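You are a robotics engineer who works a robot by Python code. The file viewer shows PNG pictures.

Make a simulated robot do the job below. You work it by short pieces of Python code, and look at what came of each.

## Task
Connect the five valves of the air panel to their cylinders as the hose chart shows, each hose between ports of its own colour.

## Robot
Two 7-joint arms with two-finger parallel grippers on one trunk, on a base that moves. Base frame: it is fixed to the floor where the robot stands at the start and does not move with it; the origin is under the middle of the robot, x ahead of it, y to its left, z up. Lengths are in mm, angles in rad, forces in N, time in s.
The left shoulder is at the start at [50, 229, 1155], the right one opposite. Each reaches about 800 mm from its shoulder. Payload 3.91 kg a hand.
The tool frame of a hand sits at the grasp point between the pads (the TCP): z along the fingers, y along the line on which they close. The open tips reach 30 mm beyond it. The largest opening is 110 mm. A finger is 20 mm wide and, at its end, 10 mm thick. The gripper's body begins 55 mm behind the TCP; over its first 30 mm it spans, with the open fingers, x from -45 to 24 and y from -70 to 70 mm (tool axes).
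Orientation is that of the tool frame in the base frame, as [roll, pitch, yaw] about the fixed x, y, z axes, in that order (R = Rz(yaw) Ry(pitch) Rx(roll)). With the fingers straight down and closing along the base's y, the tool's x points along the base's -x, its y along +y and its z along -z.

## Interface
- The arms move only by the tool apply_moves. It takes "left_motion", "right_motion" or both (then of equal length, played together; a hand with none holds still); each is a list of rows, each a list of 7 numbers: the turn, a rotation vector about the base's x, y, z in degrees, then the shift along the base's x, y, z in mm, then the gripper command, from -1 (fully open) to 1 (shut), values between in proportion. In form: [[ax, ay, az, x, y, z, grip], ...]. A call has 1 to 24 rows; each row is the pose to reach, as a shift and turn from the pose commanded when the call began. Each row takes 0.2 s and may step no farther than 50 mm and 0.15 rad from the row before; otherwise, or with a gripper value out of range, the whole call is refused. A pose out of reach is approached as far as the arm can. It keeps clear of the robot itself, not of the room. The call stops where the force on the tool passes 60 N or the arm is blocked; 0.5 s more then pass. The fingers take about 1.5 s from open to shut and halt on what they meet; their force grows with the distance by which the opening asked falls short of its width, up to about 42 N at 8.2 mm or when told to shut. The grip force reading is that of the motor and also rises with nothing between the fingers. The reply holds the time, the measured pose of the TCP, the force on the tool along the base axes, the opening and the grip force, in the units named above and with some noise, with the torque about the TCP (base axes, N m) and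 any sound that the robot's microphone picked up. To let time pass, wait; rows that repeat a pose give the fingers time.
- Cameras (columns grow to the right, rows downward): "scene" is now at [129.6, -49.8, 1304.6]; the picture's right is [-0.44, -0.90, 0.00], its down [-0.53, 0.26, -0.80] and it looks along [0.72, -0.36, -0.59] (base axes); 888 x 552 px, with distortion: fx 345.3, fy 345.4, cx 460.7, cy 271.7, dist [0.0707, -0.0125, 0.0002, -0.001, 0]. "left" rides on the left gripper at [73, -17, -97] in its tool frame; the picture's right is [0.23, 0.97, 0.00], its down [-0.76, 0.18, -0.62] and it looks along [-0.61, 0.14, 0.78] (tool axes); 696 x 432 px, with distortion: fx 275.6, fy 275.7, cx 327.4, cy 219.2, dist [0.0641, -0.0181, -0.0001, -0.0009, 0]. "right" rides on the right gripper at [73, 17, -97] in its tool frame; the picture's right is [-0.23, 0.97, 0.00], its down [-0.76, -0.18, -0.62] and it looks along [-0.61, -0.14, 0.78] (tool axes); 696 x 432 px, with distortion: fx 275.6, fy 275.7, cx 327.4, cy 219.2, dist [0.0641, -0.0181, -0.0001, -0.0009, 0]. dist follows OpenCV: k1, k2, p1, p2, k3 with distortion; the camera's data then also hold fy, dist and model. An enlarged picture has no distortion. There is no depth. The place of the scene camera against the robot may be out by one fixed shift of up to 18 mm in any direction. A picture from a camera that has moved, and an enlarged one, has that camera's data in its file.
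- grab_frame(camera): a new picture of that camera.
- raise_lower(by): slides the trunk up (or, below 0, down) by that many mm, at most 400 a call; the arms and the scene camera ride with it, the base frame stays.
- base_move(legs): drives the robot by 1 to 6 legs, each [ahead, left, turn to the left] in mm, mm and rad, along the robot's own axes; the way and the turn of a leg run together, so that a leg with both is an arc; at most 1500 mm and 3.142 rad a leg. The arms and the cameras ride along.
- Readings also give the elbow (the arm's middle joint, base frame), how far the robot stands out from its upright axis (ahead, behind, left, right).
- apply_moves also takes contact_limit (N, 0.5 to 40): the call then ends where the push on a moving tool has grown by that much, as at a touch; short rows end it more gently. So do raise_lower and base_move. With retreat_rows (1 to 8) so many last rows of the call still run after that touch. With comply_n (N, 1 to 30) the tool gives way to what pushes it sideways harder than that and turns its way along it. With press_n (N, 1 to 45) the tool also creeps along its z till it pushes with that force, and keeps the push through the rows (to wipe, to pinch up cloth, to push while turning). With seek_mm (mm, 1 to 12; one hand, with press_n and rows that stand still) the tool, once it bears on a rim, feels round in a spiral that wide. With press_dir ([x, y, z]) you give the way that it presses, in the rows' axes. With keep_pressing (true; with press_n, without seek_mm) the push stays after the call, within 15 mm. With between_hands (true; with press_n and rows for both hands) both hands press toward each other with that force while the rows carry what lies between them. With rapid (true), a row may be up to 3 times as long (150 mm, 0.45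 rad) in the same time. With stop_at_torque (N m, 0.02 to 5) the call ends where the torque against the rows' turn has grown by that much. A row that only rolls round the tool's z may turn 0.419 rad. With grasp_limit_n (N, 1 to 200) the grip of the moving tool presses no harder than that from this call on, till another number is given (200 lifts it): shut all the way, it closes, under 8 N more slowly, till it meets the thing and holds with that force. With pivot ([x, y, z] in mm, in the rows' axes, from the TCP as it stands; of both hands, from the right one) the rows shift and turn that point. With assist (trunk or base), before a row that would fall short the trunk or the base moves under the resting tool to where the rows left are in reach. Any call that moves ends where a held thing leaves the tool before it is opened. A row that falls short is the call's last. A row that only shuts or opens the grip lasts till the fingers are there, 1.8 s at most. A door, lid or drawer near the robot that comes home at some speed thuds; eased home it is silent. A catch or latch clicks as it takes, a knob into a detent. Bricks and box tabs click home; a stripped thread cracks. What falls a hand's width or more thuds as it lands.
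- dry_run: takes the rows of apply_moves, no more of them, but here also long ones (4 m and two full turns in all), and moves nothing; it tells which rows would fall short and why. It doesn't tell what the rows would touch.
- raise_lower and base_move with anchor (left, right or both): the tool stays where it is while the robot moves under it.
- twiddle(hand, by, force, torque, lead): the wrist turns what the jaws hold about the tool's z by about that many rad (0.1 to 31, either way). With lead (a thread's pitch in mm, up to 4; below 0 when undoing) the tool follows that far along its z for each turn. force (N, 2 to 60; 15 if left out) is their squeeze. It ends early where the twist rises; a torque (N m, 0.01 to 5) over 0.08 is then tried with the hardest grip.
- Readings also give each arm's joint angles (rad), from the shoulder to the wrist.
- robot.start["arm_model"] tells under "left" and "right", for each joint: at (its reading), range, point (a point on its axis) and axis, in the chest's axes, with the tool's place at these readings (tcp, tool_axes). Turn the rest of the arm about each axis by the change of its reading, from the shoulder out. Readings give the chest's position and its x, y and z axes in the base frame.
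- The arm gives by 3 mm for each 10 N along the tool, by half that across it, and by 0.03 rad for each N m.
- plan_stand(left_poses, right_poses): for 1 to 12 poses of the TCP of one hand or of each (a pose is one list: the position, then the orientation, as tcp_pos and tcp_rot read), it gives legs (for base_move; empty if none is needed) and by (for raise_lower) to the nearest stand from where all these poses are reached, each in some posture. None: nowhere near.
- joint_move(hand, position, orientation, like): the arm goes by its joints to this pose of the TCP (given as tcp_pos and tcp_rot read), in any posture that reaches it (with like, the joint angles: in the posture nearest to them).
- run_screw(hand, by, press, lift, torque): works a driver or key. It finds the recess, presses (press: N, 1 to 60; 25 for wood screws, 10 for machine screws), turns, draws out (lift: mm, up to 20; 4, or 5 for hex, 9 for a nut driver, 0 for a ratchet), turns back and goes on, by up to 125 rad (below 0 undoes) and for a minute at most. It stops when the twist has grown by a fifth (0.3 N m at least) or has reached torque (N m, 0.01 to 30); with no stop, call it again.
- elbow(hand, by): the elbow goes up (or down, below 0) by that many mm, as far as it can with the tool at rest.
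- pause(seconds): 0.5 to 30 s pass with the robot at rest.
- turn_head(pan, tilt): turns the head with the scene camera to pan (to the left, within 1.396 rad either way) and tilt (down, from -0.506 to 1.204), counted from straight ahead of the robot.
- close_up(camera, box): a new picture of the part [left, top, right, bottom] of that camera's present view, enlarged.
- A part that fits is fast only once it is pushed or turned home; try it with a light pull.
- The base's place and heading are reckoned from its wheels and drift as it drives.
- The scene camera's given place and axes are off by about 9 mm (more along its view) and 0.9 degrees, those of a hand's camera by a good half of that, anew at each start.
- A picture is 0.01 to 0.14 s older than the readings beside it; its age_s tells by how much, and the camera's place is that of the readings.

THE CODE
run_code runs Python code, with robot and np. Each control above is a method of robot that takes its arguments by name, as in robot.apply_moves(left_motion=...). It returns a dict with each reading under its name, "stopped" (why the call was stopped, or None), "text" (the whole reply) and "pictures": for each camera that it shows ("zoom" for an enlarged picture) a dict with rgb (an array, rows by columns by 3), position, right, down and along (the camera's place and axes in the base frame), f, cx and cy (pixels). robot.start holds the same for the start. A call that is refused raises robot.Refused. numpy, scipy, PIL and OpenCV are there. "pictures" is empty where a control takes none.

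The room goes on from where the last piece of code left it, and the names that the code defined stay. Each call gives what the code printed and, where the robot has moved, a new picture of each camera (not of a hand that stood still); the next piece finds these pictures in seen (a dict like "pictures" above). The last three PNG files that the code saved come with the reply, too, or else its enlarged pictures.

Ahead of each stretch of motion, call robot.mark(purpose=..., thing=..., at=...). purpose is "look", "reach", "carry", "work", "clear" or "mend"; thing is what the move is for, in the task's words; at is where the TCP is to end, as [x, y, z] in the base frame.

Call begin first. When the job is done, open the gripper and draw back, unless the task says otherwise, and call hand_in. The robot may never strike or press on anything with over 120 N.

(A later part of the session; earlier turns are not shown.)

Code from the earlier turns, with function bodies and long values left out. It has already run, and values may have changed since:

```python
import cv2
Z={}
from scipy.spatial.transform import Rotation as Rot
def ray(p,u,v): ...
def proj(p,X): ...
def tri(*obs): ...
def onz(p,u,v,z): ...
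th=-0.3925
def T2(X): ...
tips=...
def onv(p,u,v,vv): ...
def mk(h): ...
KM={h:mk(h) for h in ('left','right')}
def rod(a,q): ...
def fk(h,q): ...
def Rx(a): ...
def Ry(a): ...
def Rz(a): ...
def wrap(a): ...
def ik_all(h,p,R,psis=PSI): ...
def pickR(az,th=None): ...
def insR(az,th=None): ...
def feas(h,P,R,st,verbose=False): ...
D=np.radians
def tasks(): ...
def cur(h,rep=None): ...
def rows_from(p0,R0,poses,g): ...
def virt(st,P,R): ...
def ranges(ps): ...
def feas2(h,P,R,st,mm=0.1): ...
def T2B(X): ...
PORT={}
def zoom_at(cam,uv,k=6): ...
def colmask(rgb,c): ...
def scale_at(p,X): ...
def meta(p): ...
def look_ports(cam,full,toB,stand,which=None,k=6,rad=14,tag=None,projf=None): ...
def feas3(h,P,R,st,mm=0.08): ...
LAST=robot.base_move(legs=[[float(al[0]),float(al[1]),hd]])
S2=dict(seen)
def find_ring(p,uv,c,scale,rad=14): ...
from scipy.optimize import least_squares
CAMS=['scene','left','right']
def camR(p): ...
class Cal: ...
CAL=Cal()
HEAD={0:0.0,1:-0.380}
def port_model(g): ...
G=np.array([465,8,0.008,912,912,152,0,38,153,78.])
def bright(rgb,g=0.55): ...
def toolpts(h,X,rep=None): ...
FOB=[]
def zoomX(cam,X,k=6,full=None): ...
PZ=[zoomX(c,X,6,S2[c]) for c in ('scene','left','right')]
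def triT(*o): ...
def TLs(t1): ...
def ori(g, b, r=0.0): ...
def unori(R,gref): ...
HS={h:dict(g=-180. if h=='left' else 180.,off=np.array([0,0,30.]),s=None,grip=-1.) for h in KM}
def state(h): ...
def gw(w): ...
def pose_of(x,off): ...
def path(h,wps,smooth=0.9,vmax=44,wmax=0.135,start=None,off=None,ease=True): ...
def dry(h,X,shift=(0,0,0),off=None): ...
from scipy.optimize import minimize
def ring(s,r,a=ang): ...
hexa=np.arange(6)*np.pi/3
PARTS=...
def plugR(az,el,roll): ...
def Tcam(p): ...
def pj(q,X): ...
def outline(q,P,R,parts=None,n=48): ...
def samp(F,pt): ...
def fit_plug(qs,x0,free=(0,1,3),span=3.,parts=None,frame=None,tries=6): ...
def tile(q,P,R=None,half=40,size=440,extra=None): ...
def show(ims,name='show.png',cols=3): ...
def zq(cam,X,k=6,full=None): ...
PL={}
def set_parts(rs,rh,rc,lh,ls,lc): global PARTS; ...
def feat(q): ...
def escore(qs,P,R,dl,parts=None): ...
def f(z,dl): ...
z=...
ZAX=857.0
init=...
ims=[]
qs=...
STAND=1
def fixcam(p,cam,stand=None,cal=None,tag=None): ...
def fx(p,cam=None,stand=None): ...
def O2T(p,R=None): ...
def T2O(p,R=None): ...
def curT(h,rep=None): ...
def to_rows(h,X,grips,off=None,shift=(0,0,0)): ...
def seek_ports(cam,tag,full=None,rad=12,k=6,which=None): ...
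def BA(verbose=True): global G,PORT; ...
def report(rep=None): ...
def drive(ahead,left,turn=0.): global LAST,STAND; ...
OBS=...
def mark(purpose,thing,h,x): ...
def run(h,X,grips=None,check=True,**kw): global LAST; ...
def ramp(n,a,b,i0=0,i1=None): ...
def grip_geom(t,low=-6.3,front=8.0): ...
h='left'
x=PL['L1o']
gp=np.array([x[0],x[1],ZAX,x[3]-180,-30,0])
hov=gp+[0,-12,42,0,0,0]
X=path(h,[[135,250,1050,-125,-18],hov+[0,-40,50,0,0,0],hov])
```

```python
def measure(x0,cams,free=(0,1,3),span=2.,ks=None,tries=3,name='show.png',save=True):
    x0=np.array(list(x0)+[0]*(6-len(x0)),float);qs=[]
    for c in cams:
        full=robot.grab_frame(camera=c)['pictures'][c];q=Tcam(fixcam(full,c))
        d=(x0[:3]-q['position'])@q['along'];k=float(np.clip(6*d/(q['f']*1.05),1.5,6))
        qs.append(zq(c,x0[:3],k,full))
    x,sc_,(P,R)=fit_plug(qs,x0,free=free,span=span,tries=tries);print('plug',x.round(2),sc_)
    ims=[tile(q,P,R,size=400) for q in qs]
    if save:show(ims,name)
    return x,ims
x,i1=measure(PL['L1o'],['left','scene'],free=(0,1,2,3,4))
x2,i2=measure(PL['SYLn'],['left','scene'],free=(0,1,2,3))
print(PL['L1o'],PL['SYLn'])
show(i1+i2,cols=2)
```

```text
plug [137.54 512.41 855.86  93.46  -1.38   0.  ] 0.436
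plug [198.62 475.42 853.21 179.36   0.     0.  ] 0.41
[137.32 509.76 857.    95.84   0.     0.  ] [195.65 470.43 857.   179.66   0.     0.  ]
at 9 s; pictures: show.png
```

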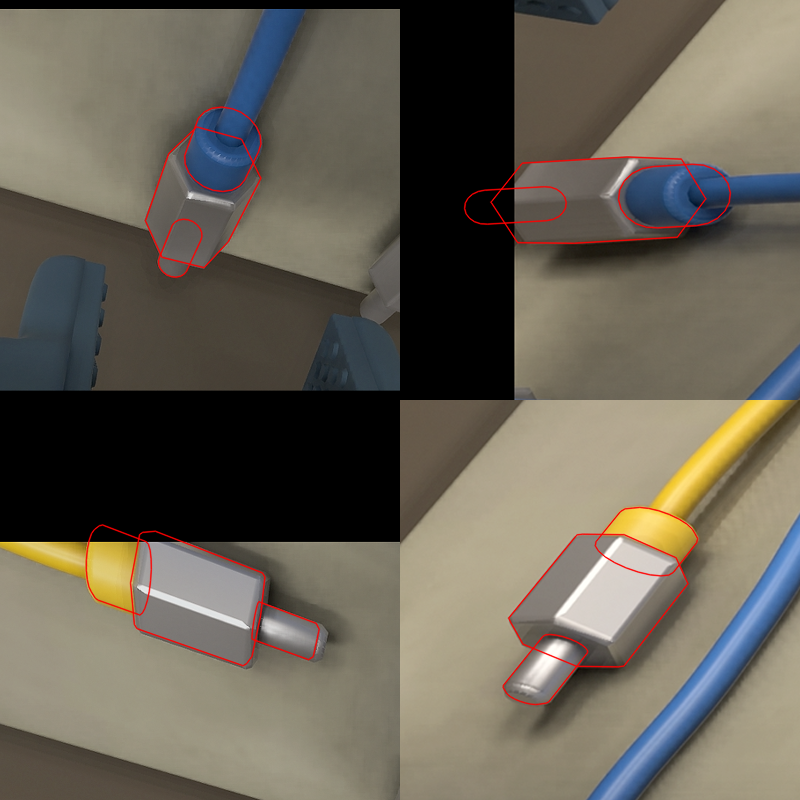

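```python
ims=[]
for n in ('L1o','SYLn','SBn','L2o'):
    x0=PL[n].copy();x0[2]=856.5;print(n,PL[n][:4])
    x,i1=measure(x0,['left'],free=(0,1,3),save=False);ims+=i1
    if n in('SYLn','SBn'): x,i1=measure(x,['left'],free=(0,1,2,3),save=False,span=1);ims+=i1
show(ims)
```

```text
L1o [137.32 509.76 857.    95.84]
plug [137.58 512.1  856.5   92.79   0.     0.  ] 0.467
SYLn [195.65 470.43 857.   179.66]
plug [197.36 473.02 856.5  179.81   0.     0.  ] 0.462
plug [197.31 472.93 856.64 179.76   0.     0.  ] 0.468
SBn [ 40.69 446.21 857.   180.39]
plug [ 39.28 448.1  856.5  180.94   0.     0.  ] 0.537
plug [ 42.47 446.29 859.85 180.66   0.     0.  ] 0.55
L2o [ 86.93 505.17 857.    86.91]
plug [ 87.53 507.55 856.5   87.21   0.     0.  ] 0.552
at 9 s; pictures: show.png
```

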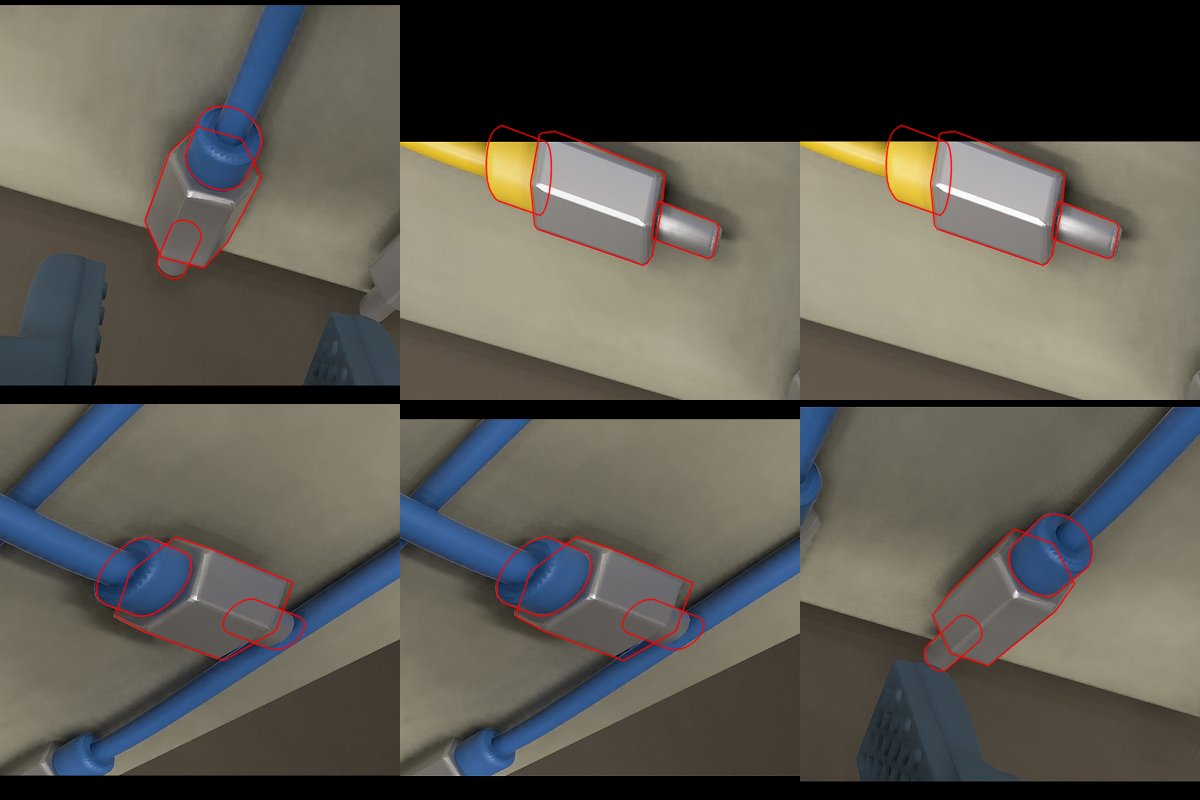

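```python
gp=np.array([137.5,512.0,856.5,-86.5,-30,0])
X=path(h,[gp],vmax=14)
ok=run(h,X,contact_limit=5);report()
if ok:
    LAST=robot.apply_moves(left_motion=[[0,0,0,0,0,0,1.0]]);HS[h]['grip']=1.0
    print(LAST['text'])
    q=zq('left',state(h)[:3],3);show([tile(q,state(h)[:3],plugR(93.5,0,0),size=600)])
```

```text
t 11.4 stopped: None
EXTRA {"left joints allow a turn about the tool's z of": [1.745, -4.014]}
left x [138.2 511.5 857.7 -86.6 -29.7  -0.1] w 35.8 gf 0.2 F [-0.  -0.2  0.1] q [ 1.6   1.47 -1.95  1.72 -2.12  1.42 -1.13] E [-132.  450. 1147.]
right x [  43.4 -399.4 1173.5  180.6    0.    -0. ] w 109.7 gf 0.1 F [-0.6  0.5 -0.4] q [ 0.1   2.    0.58  2.11 -0.82  1.86 -2.37] E [-171. -587. 1295.]
chest [-226.5  -83.9 1155.8]
clock: 12.2
left_tcp_pos: [762.1, 106.4, 882.5]
left_tcp_rot: [3.139, 0.518, -1.904]
left_wrist_force: [-0.6, 0.2, -0.1]
left_mean force: [-0.21, 0.21, -0.3]
left_torque: [0.0, 0.01, 0.01]
left_gripper_width: 16.7
left_grasp_force: 42.2
left_joint angles: [1.599, 1.466, -1.946, 1.723, -2.121, 1.424, -1.134]
left_elbow: [493.9, 167.7, 1147.3]
right_tcp_pos: [331.5, -684.5, 1203.5]
right_tcp_rot: [3.141, 0.0, 2.761]
right_wrist_force: [-0.1, 0.5, 0.5]
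right_mean force: [-0.11, -0.12, 0.22]
right_torque: [0.01, -0.04, 0.04]
right_gripper_width: 109.7
right_grasp_force: 0.0
right_joint angles: [0.098, 2.004, 0.585, 2.114, -0.819, 1.857, -2.374]
right_elbow: [61.9, -776.2, 1295.0]
left joints allow a turn about the tool's z of: [1.745, -4.014]
trunk travel left (down, up): [-375.0, 128.0]
robot x, y, heading: [200.4, -290.3, -0.381]
stands out: [433.0, 295.0, 599.0, 579.0]
chest position: [202.6, -289.8, 1155.8]
chest axes: [[0.9286, -0.3712, 0.0], [0.3712, 0.9286, 0.0], [0.0, 0.0, 1.0]]
head pan, tilt: [0.0, 0.949]
at 12 s; pictures: scene, left, show.png
```

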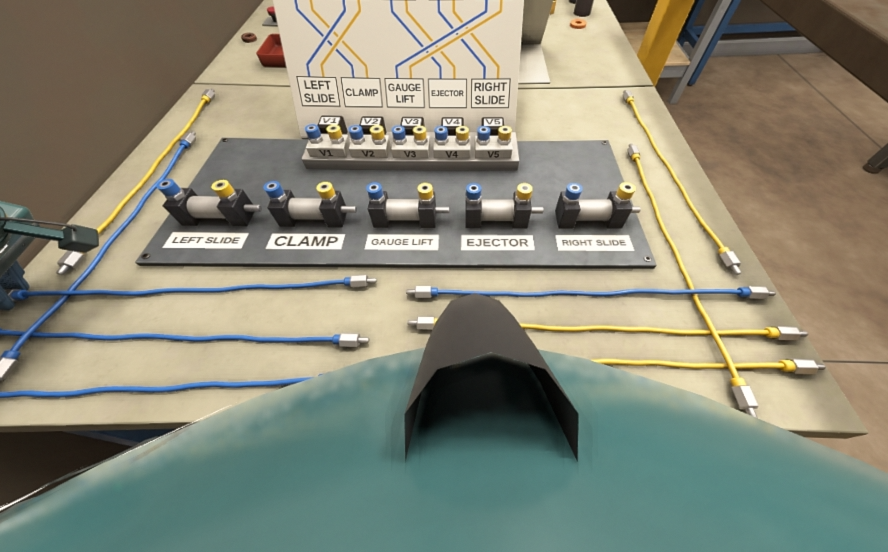

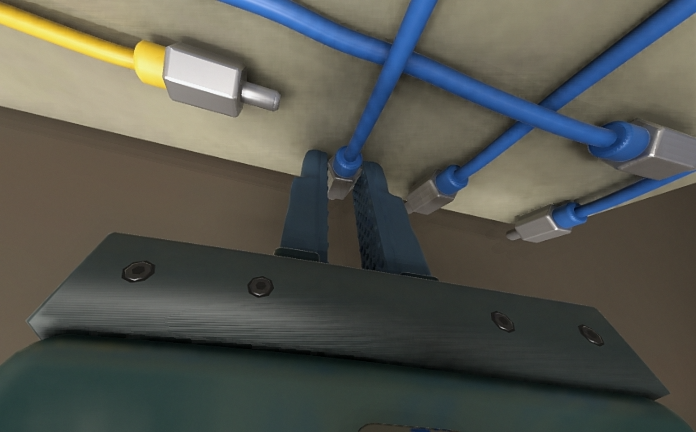

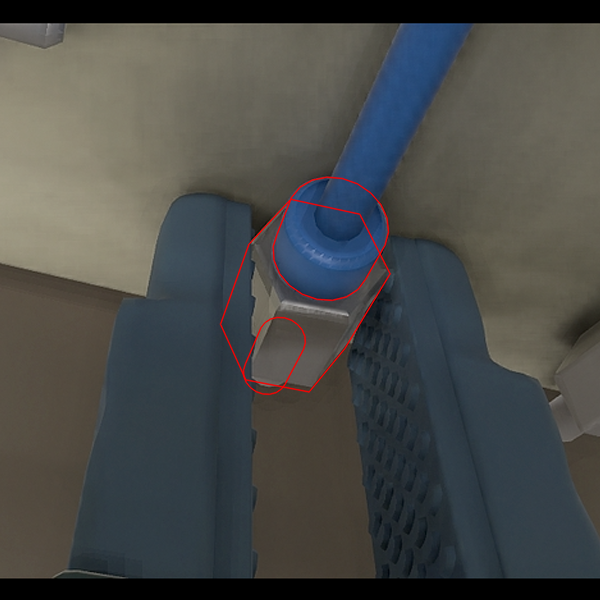

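```python
def hand_pts(h):
    s=1 if h=='left' else -1
    pts=[(x,y,z,0) for x in (-45,24) for y in (-72,72) for z in (-55,-85)]+[(0,0,-130,48),(0,0,-190,55),(73,-17*s,-100,24)]+[(x,y,30,0) for x in(-10,10) for y in (-28,28)]
    return np.array(pts,float)
def clearance(h,X):
    Hp=hand_pts(h);out=[]
    for x in X:
        p,R=pose_of(x,HS[h]['off']);P=Hp[:,:3]@R.T+p;r=Hp[:,3]
        wall=(548-P[:,1]-r).min();tab=(P[:-4,2]-r[:-4]-849).min()
        rail=np.min(np.hypot(np.maximum(P[:,1]+545,0),np.maximum(np.maximum(1035-P[:,2],P[:,2]-1080),0))-r)
        chart=(500-P[:,0]-r).min()
        cyl=[P[i,2]-r[i]-924 for i in range(len(P)) if 255-r[i]<P[i,0]<460+r[i] and -335-r[i]<P[i,1]<365+r[i]]
        out.append([wall,rail,tab,chart,min(cyl) if cyl else 99])
    return dict(zip(['wall','rail','table','chart','ports'],np.min(out,0).round().tolist()))
port=PORT['LSb'];print(port)
hov=np.array([port[0],port[1],port[2]+23.6+10,-30,60,0])
X=path(h,[[138,488,915,-86,-26],[180,415,985,-60,8],[258,352,995,-34,54],hov+[0,0,22,0,0,0],hov]);print(len(X),clearance(h,X))
mark('carry','blue hose plug to the LEFT SLIDE blue port',h,hov-[0,0,22,0,0,0])
run(h,X);report()
def inhand_frame(h):
    p,R=curT(h);s=HS[h]['s'];y=np.array([0,1.,0]);n=np.cross(s,y)
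    return p+R@HS[h]['off'],R@np.stack([s,y,n],1)
def inhand(h,cams=None,free=(0,1,2,4),parts=None,x0=(0,0,0,0,0,0),extra=None):
    fr=inhand_frame(h);qs=[]
    for c in cams or [h,'scene']:
        qs.append(zq(c,fr[0],3 if c==h else 6))
    x,sc_,(P,R)=fit_plug(qs,x0,free=free,span=1.5,frame=fr,tries=3,parts=parts)
    print('in hand',x.round(2),sc_,'tip',(P+R[:,0]*23.6).round(1),'axis',R[:,0].round(3))
    return x,(P,R),qs
x,(P,R),qs=inhand(h)
show([tile(q,P,R,size=600,half=45,extra=np.array([port])) for q in qs])
```

```text
[280.45 342.17 923.2 ]
16 {'wall': 27.0, 'rail': 855.0, 'table': 81.0, 'chart': 200.0, 'ports': 25.0}
t 15.9 stopped: None
EXTRA {"left joints allow a turn about the tool's z of": [1.92, -4.014]}
left x [280.6 342.1 956.  -29.8  59.8  -0.2] w 16.7 gf 42.2 F [ 0.8 -0.3  0.1] q [ 1.53  1.59 -1.81  1.74 -0.74  0.43 -1.02] E [-170.  456. 1149.]
right x [  43.2 -399.4 1173.5  180.6    0.    -0. ] w 109.7 gf 0.1 F [0.1 0.2 0.3] q [ 0.1   2.    0.58  2.11 -0.82  1.86 -2.37] E [-171. -587. 1295.]
chest [-226.6  -83.9 1155.8]
in hand [ 0.39  1.8   1.92  0.   -1.44  0.  ] 0.433 tip [278.4 341.2 932.1] axis [ 0.02 -0.01 -1.  ]
at 16 s; pictures: scene, left, show.png
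```

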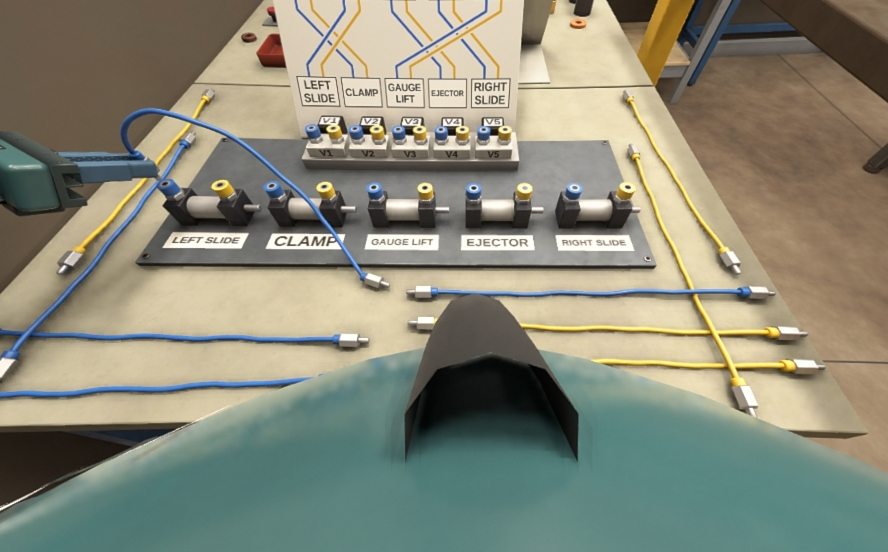

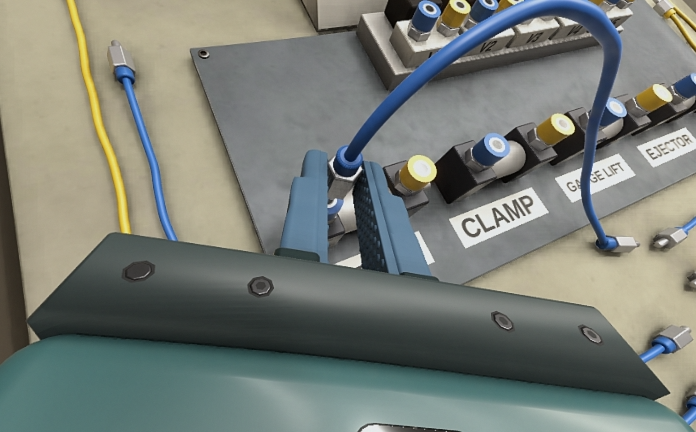

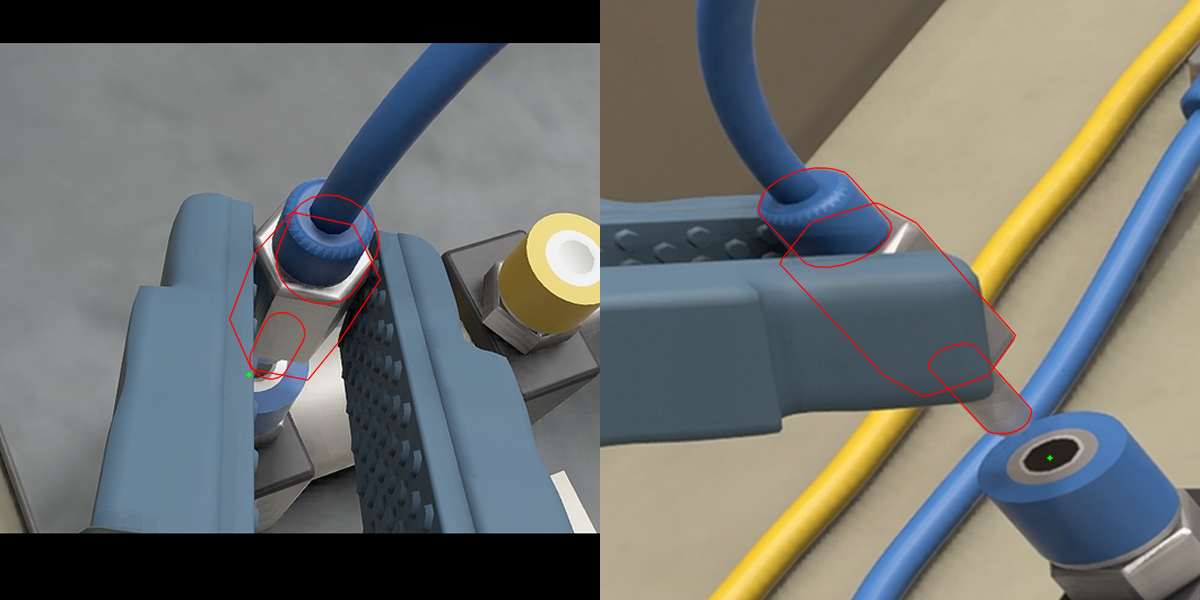

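```python
o=seek_ports('left','left4',k=3,rad=8);print([(x['id'],round(x['d'],1)) for x in o]);OBS+=o
BA()
ims=[]
for cams,free in ((['left'],(1,2)),(['scene'],(0,2)),(['left','scene'],(0,1,2))):
    x,(P,R),qs=inhand(h,cams,free=free)
    if len(cams)==1: ims+=[tile(q,P,R,size=600,half=35,extra=np.array([PORT['LSb']])) for q in qs]
show(ims);print(PORT['LSb'])
```

```text
[('V1b', np.float64(3.2)), ('V1y', np.float64(3.3)), ('LSy', np.float64(3.0)), ('CLb', np.float64(3.0)), ('CLy', np.float64(3.0)), ('GLb', np.float64(3.0)), ('GLy', np.float64(3.1))]
G [424.6   14.44  -0.   924.6  924.56 144.03  -0.01  35.99 144.96  73.98] -0.15 sd [0.69 0.58 0.   1.03 1.01] cost 15.4 375
scene [-1.48  3.39  1.97] [-0.09 -0.23  0.36]
left [-6.72  2.94  3.06] [ 0.06 -0.12  0.21]
right [ 2.98  1.73 -5.04] [-0.    0.08  0.32]
shift [-1.4   0.36 -5.15] st {1: (array([0., 0.]), np.float64(0.0)), 0: (array([-1.82,  1.17]), np.float64(0.24)), 2: (array([-0.47, -0.37]), np.float64(-0.01))} fing [ 9.77  0.65 29.48]
scene3 20 mean 0.03 worst V3b 0.06 [0.11 0.14 0.12] [ 0.01 -0.    0.01]
left3 17 mean 0.04 worst GLb 0.08 [ 0.43 -0.32  0.61] [-0.05  0.01 -0.  ]
right3 8 mean 0.02 worst EJb 0.06 [-0.34 -0.16 -0.21] [-0.01  0.06 -0.03]
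left4 7 mean 0.01 worst V1y 0.03 [-0.19  0.34  0.03] [ 0.01  0.02 -0.01]
in hand [ 0.    1.15 -0.01  0.    0.    0.  ] 0.531 tip [279.5 341.3 932.4] axis [-0.01 -0.   -1.  ]
in hand [0.32 0.   0.45 0.   0.   0.  ] 0.406 tip [279.7 342.6 932.1] axis [-0.01 -0.   -1.  ]
in hand [-0.4   0.92  0.57  0.    0.    0.  ] 0.453 tip [279.1 341.8 932.8] axis [-0.01 -0.   -1.  ]
[281.4  341.7  924.56]
at 16 s; pictures: show.png
```

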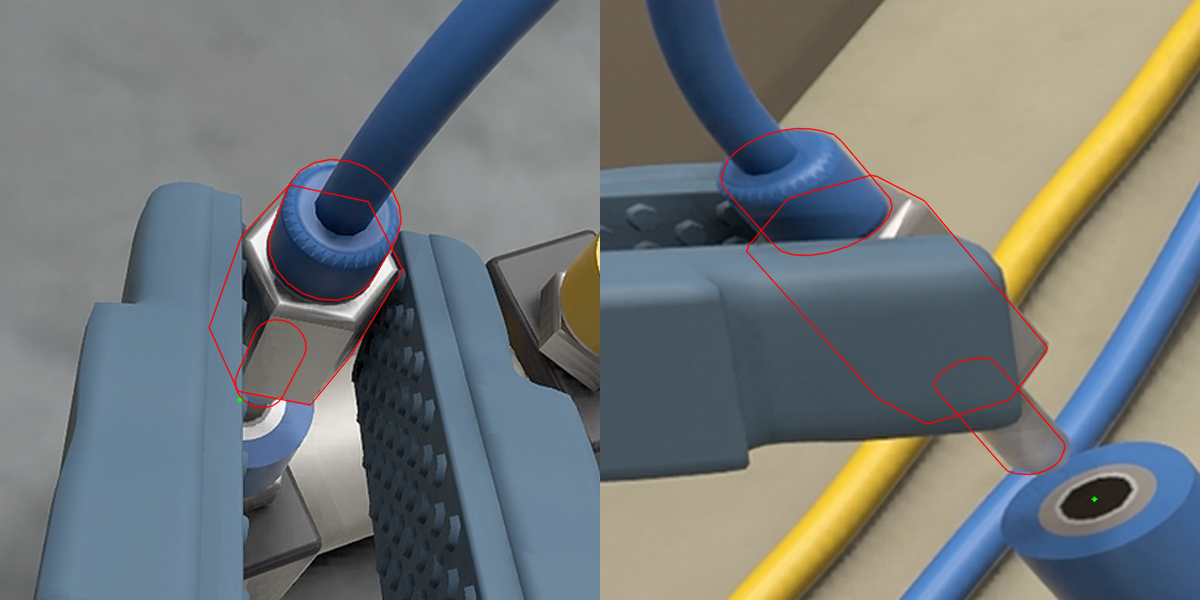

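```python
port=PORT['LSb'];tip=np.array([279.3,341.7,932.5])
x=state(h);tg=x.copy();tg[:3]+=port+[0,0,2.5]-tip;tg[3:]=[-30,60,0]
mark('work','blue hose plug into the LEFT SLIDE blue port',h,tg-[0,0,15,0,0,0])
run(h,path(h,[tg],vmax=6),check=False);report();print(tg)
LAST=robot.apply_moves(left_motion=[[0,0,0,0,0,0,1.0]]*3,press_n=25,press_dir=[0,0,-1],seek_mm=4)
print(LAST['text']);report()
x,(P,R),qs=inhand(h,free=(0,1,2))
show([tile(q,P,None,size=600,half=35) for q in qs])
```

```text
t 17.1 stopped: None
EXTRA {"left joints allow a turn about the tool's z of": [1.92, -4.014]}
left x [281.9 341.3 951.8 -30.2  60.2   0.2] w 16.7 gf 42.4 F [-0.2 -0.3 -0.5] q [ 1.52  1.58 -1.82  1.73 -0.68  0.42 -1.1 ] E [-170.  456. 1151.]
right x [  43.1 -399.3 1173.5  180.7    0.    -0. ] w 109.7 gf 0.2 F [0.1 0.3 0.5] q [ 0.1   2.    0.58  2.11 -0.82  1.86 -2.37] E [-171. -587. 1295.]
chest [-226.8  -83.8 1155.8]
[282.26 342.35 950.6  -30.    60.     0.  ]
clock: 22.0
left_tcp_pos: [819.3, -68.9, 946.0]
left_tcp_rot: [-3.135, -1.22, -0.935]
left_wrist_force: [-2.6, 0.7, 4.5]
left_mean force: [-1.16, 1.09, 11.94]
left_torque: [0.01, 0.09, -0.05]
left_gripper_width: 16.7
left_grasp_force: 42.1
left_joint angles: [1.389, 1.56, -1.854, 1.669, 0.131, 0.407, -1.925]
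left_elbow: [467.8, 182.9, 1140.2]
right_tcp_pos: [330.1, -684.7, 1204.5]
right_tcp_rot: [3.141, 0.0, 2.761]
right_wrist_force: [0.8, 0.2, 0.5]
right_mean force: [0.0, -0.12, 0.04]
right_torque: [0.02, -0.03, -0.01]
right_gripper_width: 109.7
right_grasp_force: 0.0
right_joint angles: [0.098, 2.004, 0.586, 2.112, -0.817, 1.857, -2.374]
right_elbow: [61.9, -776.2, 1295.0]
left joints allow a turn about the tool's z of: [1.047, -4.887]
the left tool went since the first touch: [-1.0, 1.6, -13.3]
trunk travel left (down, up): [-375.0, 128.0]
robot x, y, heading: [200.3, -290.3, -0.381]
stands out: [528.0, 295.0, 588.0, 579.0]
chest position: [200.7, -289.8, 1155.4]
chest axes: [[0.9285, -0.3712, 0.0008], [0.3712, 0.9285, 0.0005], [-0.0009, -0.0002, 1.0]]
head pan, tilt: [0.0, 0.949]
heard: snap
stopped in row 3 (left hand): it sank and bears again, or is held from two sides; the commanded pose is now the measured one
t 22.0 stopped: stopped in row 3 (left hand): it sank and bears again, or is held from two sides; the commanded pose is now the measured one
EXTRA {'left_mean force': [-1.16, 1.09, 11.94], 'right_mean force': [0.0, -0.12, 0.04], "left joints allow a turn about the tool's z of": [1.047, -4.887], 'the left tool went since the first touch': [-1.0, 1.6, -13.3], 'heard': 'snap', 'stopped in row 3 (left hand)': 'it sank and bears again, or is held from two sides; the commanded pose is now the measured one'}
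left x [281.8 342.2 934.8 -30.7  69.9   0.1] w 16.7 gf 42.1 F [-2.7 -0.3  4.5] q [ 1.39  1.56 -1.85  1.67  0.13  0.41 -1.93] E [-162.  454. 1140.]
right x [  41.9 -400.  1174.5  180.7    0.    -0. ] w 109.7 gf 0.0 F [0.7 0.5 0.5] q [ 0.1   2.    0.59  2.11 -0.82  1.86 -2.37] E [-171. -587. 1295.]
chest [-228.6  -84.6 1155.4]
in hand [-2.18  1.74 -0.15  0.    0.    0.  ] 0.474 tip [284.2 338.8 913.7] axis [ 0.15 -0.09 -0.98]
at 22 s; pictures: scene, left, show.png
```

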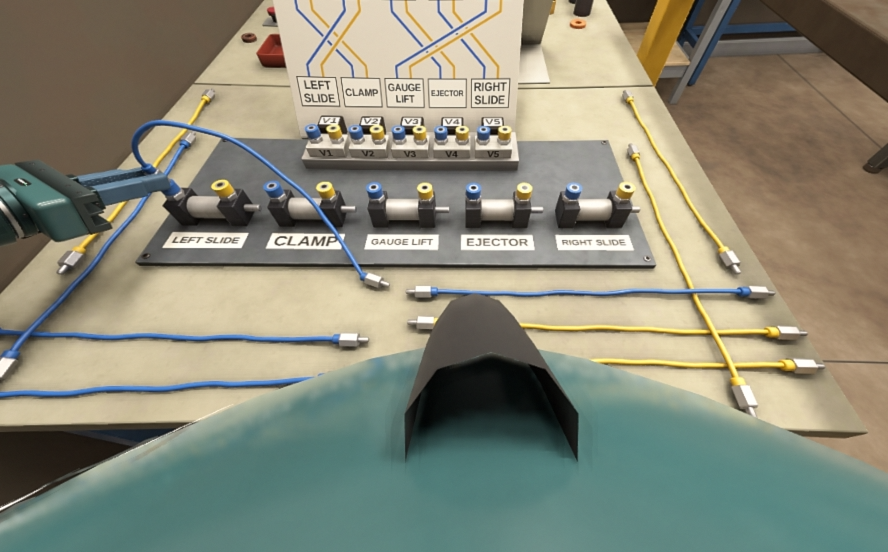

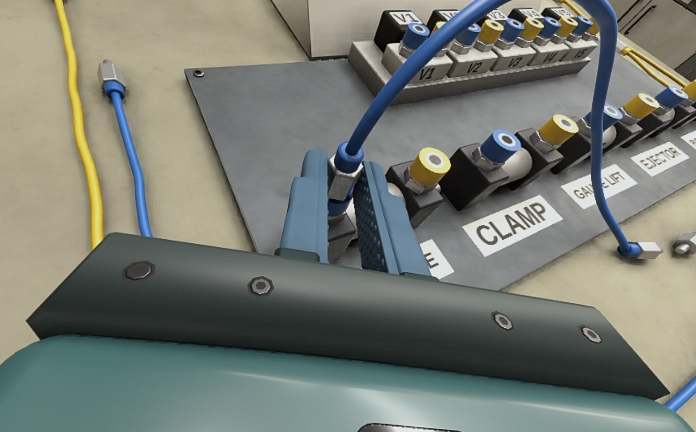

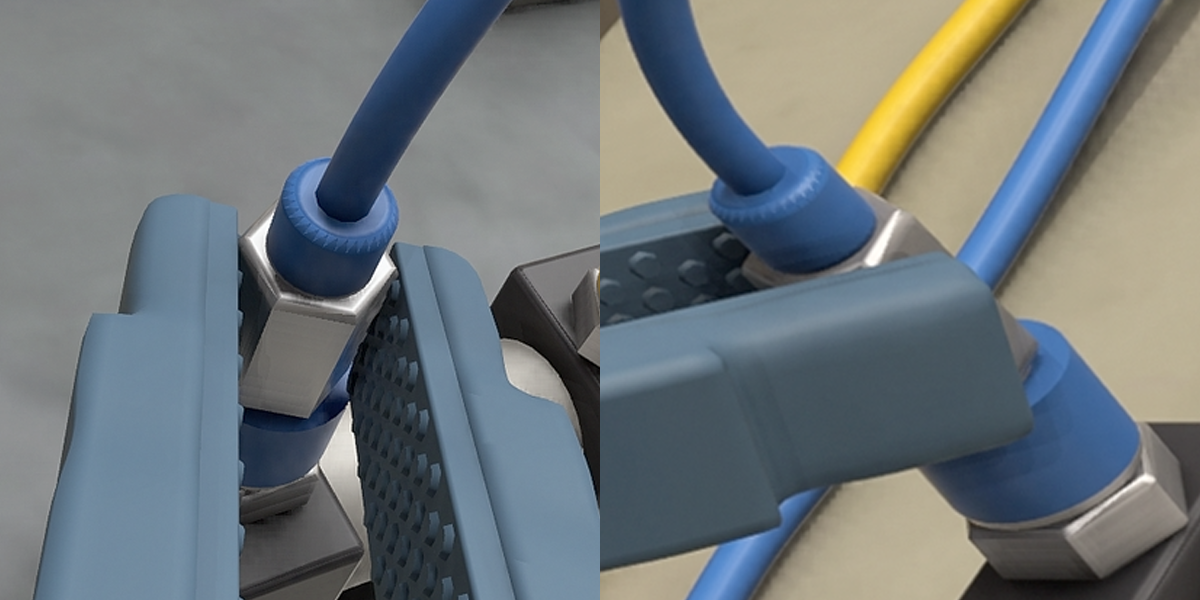

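```python
x0=state(h)
LAST=robot.apply_moves(left_motion=[[0,0,0,0,0,2.8,1.0]]*3)
report();print(state(h)-x0)
q=zq('scene',PORT['LSb']+[0,0,11]);q2=zq('left',PORT['LSb']+[0,0,11],3)
x,i2=measure([162,52,857.5,-95],['scene'],span=5,save=False)
show([tile(a,PORT['LSb']+[0,0,11],plugR(0,-90,0),size=400) for a in (q,q2)]+i2)
```

```text
t 22.6 stopped: None
EXTRA {'left_mean force': [-2.59, -0.68, -0.62], 'right_mean force': [0.26, 0.1, -0.27], "left joints allow a turn about the tool's z of": [1.047, -4.887]}
left x [281.9 342.4 934.7 -30.7  69.5   0. ] w 16.7 gf 42.0 F [-2.3 -2.3 -0.8] q [ 1.39  1.56 -1.85  1.67  0.11  0.4  -1.9 ] E [-164.  455. 1146.]
right x [  44.2 -400.5 1173.6  180.7    0.    -0. ] w 109.7 gf 0.1 F [-0.9 -0.2 -0.6] q [ 0.1   2.    0.59  2.11 -0.82  1.86 -2.37] E [-171. -587. 1295.]
chest [-227.5  -83.4 1154.1]
[ 0.12  0.13 -0.09  0.08 -0.4  -0.12]
plug [ 165.26   53.46  857.5  -113.22    0.      0.  ] 0.343
at 23 s; pictures: scene, show.png
```

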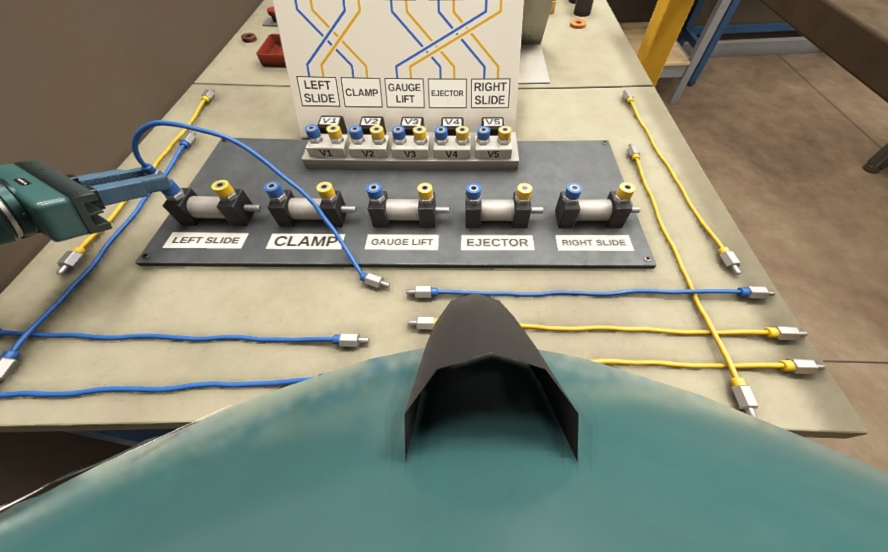

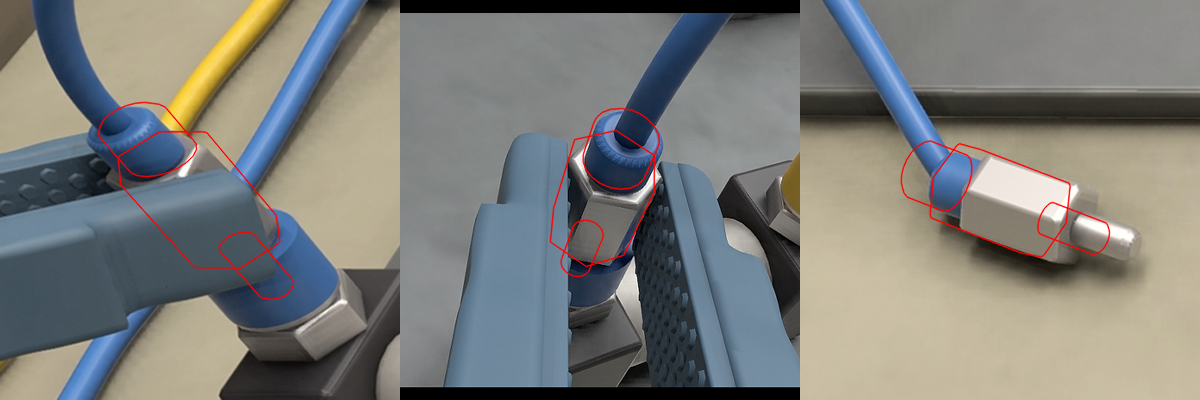

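```python
LAST=robot.apply_moves(left_motion=[[0,0,0,0,0,3.2,1.0]]*3)
report();print(state(h)-x0)
q=zq('scene',PORT['LSb']+[0,0,11]);q2=zq('left',PORT['LSb']+[0,0,11],3)
show([tile(a,PORT['LSb']+[0,0,11],plugR(0,-90,0),size=400) for a in (q,q2)])
```

```text
t 23.3 stopped: None
EXTRA {'left_mean force': [-2.03, -1.84, -5.38], 'right_mean force': [0.03, 0.32, 0.12], "left joints allow a turn about the tool's z of": [1.047, -4.887]}
left x [282.  342.3 934.8 -30.7  69.2  -0.1] w 16.7 gf 42.4 F [-1.5 -2.8 -5.2] q [ 1.4   1.56 -1.85  1.67  0.08  0.4  -1.87] E [-163.  455. 1150.]
right x [  44.6 -400.2 1173.5  180.7    0.    -0. ] w 109.7 gf 0.1 F [ 0.4 -0.3  0.1] q [ 0.1   2.    0.58  2.11 -0.82  1.86 -2.37] E [-171. -587. 1295.]
chest [-227.1  -83.1 1154.1]
[ 0.2   0.09 -0.02  0.09 -0.69 -0.24]
at 23 s; pictures: scene, show.png
```

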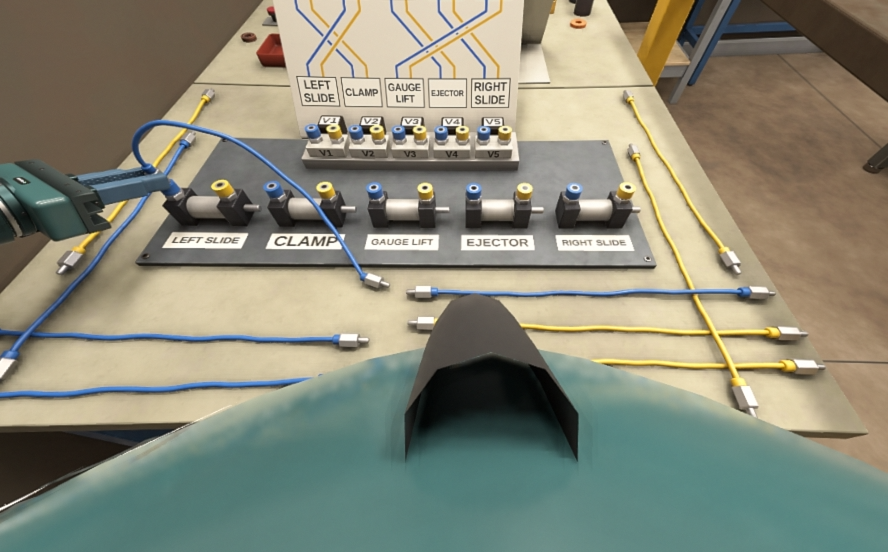

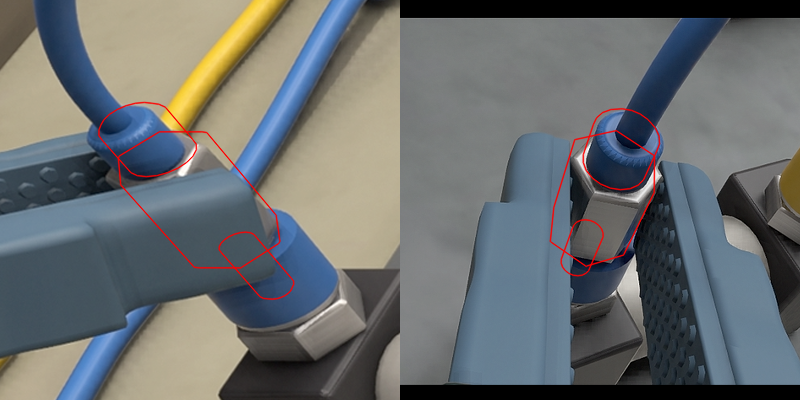

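```python
x,i2=measure([162,47,858,-113],['scene','left','right'],free=(0,1,2,3,4),span=2,save=False)
PL['L1i']=x
sc=Tcam(fixcam(robot.grab_frame(camera='scene')['pictures']['scene'],'scene'))
lc=Tcam(fixcam(robot.grab_frame(camera='left')['pictures']['left'],'left'))
rc=Tcam(fixcam(robot.grab_frame(camera='right')['pictures']['right'],'right'))
def hose3d(qa,uvs,qb,c,zr=(850,1120)):
    m=cv2.GaussianBlur(colmask(qb['rgb'],c).astype(np.float32),(0,0),1.5);out=[]
    for u,v in uvs:
        zs=np.arange(*zr,0.5);o,d=ray(qa,u,v);Xs=o+np.outer((zs-o[2])/d[2],d)
        s=cv2.remap(m,*[proj(qb,Xs)[None,:,i].astype(np.float32) for i in (0,1)],cv2.INTER_LINEAR)[0]
        pk=[i for i in range(1,len(s)-1) if s[i]>=s[i-1] and s[i]>s[i+1] and s[i]>0.6]
        print((u,v),[(Xs[i].round().tolist(),round(float(s[i]),1)) for i in pk])
hose3d(sc,[(360,272),(345,249),(325,220),(300,187),(270,158),(230,136),(190,125),(150,123),(134,140)],lc,'b')
show(i2)
```

```text
plug [ 163.46   47.44  857.19 -112.23   -0.37    0.  ] 0.372
(360, 272) [([174.0, 68.0, 863.0], 0.7), ([70.0, 14.0, 1010.0], 0.7)]
(345, 249) [([202.0, 90.0, 880.0], 0.7)]
(325, 220) [([114.0, 48.0, 1030.0], 0.7)]
(300, 187) []
(270, 158) [([374.0, 238.0, 902.0], 0.8)]
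(230, 136) [([342.0, 256.0, 962.0], 0.7), ([336.0, 252.0, 965.0], 0.7)]
(190, 125) [([306.0, 270.0, 1000.0], 0.7)]
(150, 123) []
(134, 140) [([377.0, 430.0, 926.0], 0.8), ([374.0, 427.0, 928.0], 0.7), ([282.0, 330.0, 992.0], 0.8), ([280.0, 329.0, 994.0], 0.8)]
at 23 s; pictures: show.png
```

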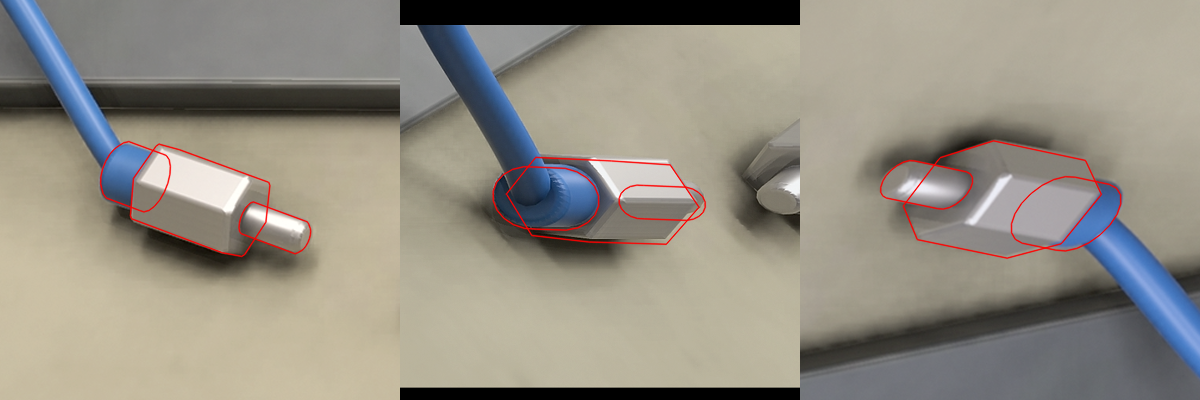

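```python
def set_grip(h,w):
    global LAST
    g=1.0 if w<=0 else gw(w)
    LAST=robot.apply_moves(**{h+'_motion':[[0,0,0,0,0,0,g]]});HS[h]['grip']=g
def fdir(g): return np.array([np.cos(D(g)),np.sin(D(g)),0])
def back(x,d,up): 
    y=np.array(x,float).copy();y[:3]+=-d*fdir(x[3])+[0,0,up];return y
ZAX=857.3
x=PL['L1i'];gp=np.array([x[0],x[1],ZAX,x[3]+180,55-90,0])
mark('clear','blue hose plug in the LEFT SLIDE port',h,back(state(h),35,25))
set_grip(h,36)
HS[h]['off'],HS[h]['s']=grip_geom(55);HS[h]['th']=55
hov=back(gp,-6,34)
w1=back(state(h),40,25);w1[4]=62
X=path(h,[w1,[165,260,1000,10,22],[152,80,965,60,-28],hov]);print(len(X),clearance(h,X))
print(dry(h,list(X[::3])+[gp,back(gp,0,70),[260,70,1020,30,10],[400,110,1000,-25,50],[424,105,960,-30,55],[424,105,936,-30,55]]))
mark('reach','other plug of the blue hose for V2',h,gp)
run(h,X);report()
x,i2=measure(PL['L1i'],['scene','left','right'],free=(0,1,2,3,5),span=2.5)
```

```text
21 {'wall': 46.0, 'rail': 584.0, 'table': 82.0, 'chart': 213.0, 'ports': 23.0}
every row is in reach
t 29.0 stopped: None
EXTRA {"left joints allow a turn about the tool's z of": [4.887, -1.047]}
left x [166.1  53.8 894.9  67.6 -34.    0.3] w 35.8 gf 0.0 F [ 0.4  0.8 -0.2] q [ 1.04  0.9  -1.15  1.83 -1.34  1.39  2.  ] E [  -0.  379. 1061.]
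right x [  44.4 -400.4 1173.4  180.7    0.    -0. ] w 109.7 gf 0.0 F [-0.   0.5  0.8] q [ 0.1   2.    0.58  2.12 -0.82  1.85 -2.37] E [-169. -590. 1297.]
chest [-227.4  -84.  1157.5]
plug [ 162.89   46.91  857.69 -111.41   -0.37    2.37] 0.454
at 29 s; pictures: scene, left, show.png
```

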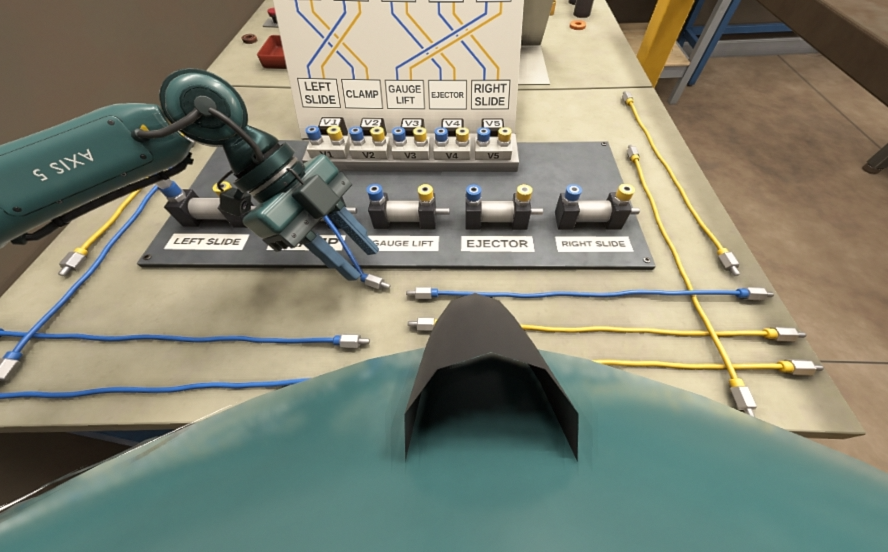

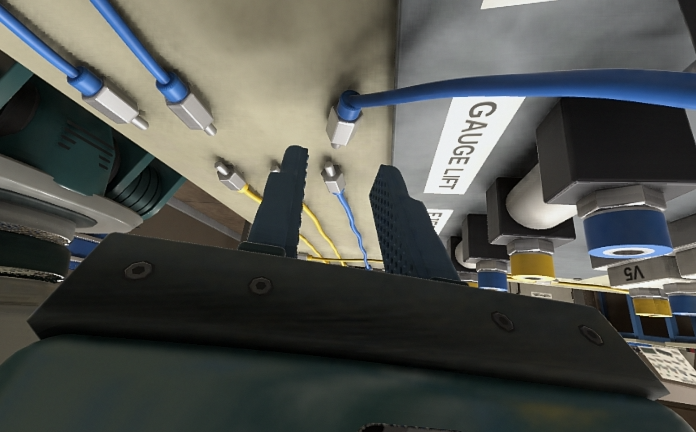

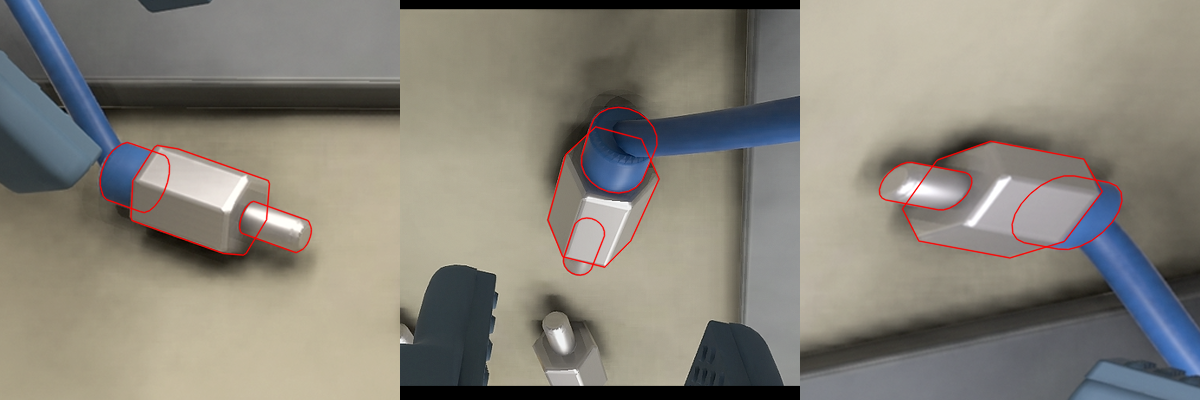

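```python
def pick(h,x,w=28,lim=6):
    g=x[3]+180;g=HS[h]['g']+np.degrees(wrap(D(g-HS[h]['g'])))
    el=x[4] if len(x)>4 and abs(x[4])>3 else 0
    gp=np.array([x[0],x[1],x[2],g,HS[h]['th']-90-el,0])
    X=path(h,[gp],vmax=14)
    ok=run(h,X,gw(w),check=False,contact_limit=lim)
    print('at pick',(state(h)-gp).round(1),LAST['stopped'])
    if not ok: report();return False
    set_grip(h,0);print('width',LAST[h+'_gripper_width'])
    return 14<LAST[h+'_gripper_width']<19
x[2]=857.5
if pick(h,x,27):
    port=PORT['V2b'];hov=np.array([port[0],port[1],port[2]+23.6+9,-35,55,0])
    X=path(h,[back(state(h),0,70),[270,50,1000,25,10],[395,105,1005,-28,48],hov+[0,0,22,0,0,0],hov]);print(len(X),clearance(h,X))
    mark('carry','blue hose plug to the blue port of V2',h,hov-[0,0,21,0,0,0])
    run(h,X);report()
    o=seek_ports('left','left5',k=3,rad=8);print([(x['id'],round(x['d'],1)) for x in o]);OBS+=o
    BA();port=PORT['V2b']
    x,(P,R),qs=inhand(h,free=(0,1,2));print(port)
    show([tile(q,P,R,size=600,half=40,extra=np.array([port])) for q in qs])
```

```text
at pick [-0.   0.4  1.1  0.2 -0.  -0.3] None
width 16.6
21 {'wall': 286.0, 'rail': 506.0, 'table': 69.0, 'chart': 54.0, 'ports': 9.0}
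t 36.6 stopped: None
EXTRA {"left joints allow a turn about the tool's z of": [3.142, -3.84]}
left x [424.4 105.  955.1 -35.2  55.1   0.1] w 16.6 gf 42.1 F [ 0.8 -0.1  0.5] q [ 1.24  0.86 -1.34  1.53 -1.82  0.58  0.04] E [  23.  372. 1094.]
right x [  44.3 -400.2 1173.3  180.7    0.    -0. ] w 109.7 gf 0.0 F [-0.5  0.2  0.2] q [ 0.1   1.99  0.58  2.13 -0.83  1.85 -2.37] E [-171. -588. 1299.]
chest [-227.5  -84.  1160.3]
[('V3b', np.float64(1.3)), ('V3y', np.float64(1.4)), ('V4b', np.float64(1.5)), ('V4y', np.float64(1.6)), ('V5b', np.float64(1.6)), ('V5y', np.float64(1.7)), ('EJb', np.float64(1.5))]
G [424.87  14.42  -0.   924.8  924.77 144.07  -0.01  36.   144.96  73.98] -0.15 sd [0.64 0.57 0.   0.99 0.98] cost 17.8 395
scene [-1.48  3.33  1.92] [-0.08 -0.23  0.36]
left [-6.71  3.17  3.13] [ 0.06 -0.13  0.22]
right [ 3.01  1.92 -5.12] [-0.01  0.07  0.32]
shift [-1.23  0.36 -5.02] st {1: (array([0., 0.]), np.float64(0.0)), 0: (array([-1.82,  1.09]), np.float64(0.24)), 2: (array([-0.45, -0.3 ]), np.float64(-0.02))} fing [ 9.75  0.56 29.14]
left3 17 mean 0.04 worst GLb 0.08 [ 0.41 -0.38  0.73] [-0.05  0.    0.01]
right3 8 mean 0.02 worst EJb 0.06 [-0.28 -0.17 -0.16] [-0.01  0.06 -0.03]
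left4 7 mean 0.02 worst V1y 0.05 [0.13 0.21 0.35] [-0.01  0.02 -0.01]
left5 7 mean 0.03 worst EJb 0.05 [-0.39  0.19 -0.69] [ 0.01 -0.03 -0.01]
in hand [-0.27  1.49 -1.69  0.    0.    0.  ] 0.43 tip [425.  102.8 931.7] axis [ 0.  0. -1.]
[425.11 104.41 924.8 ]
at 37 s; pictures: scene, left, show.png
```

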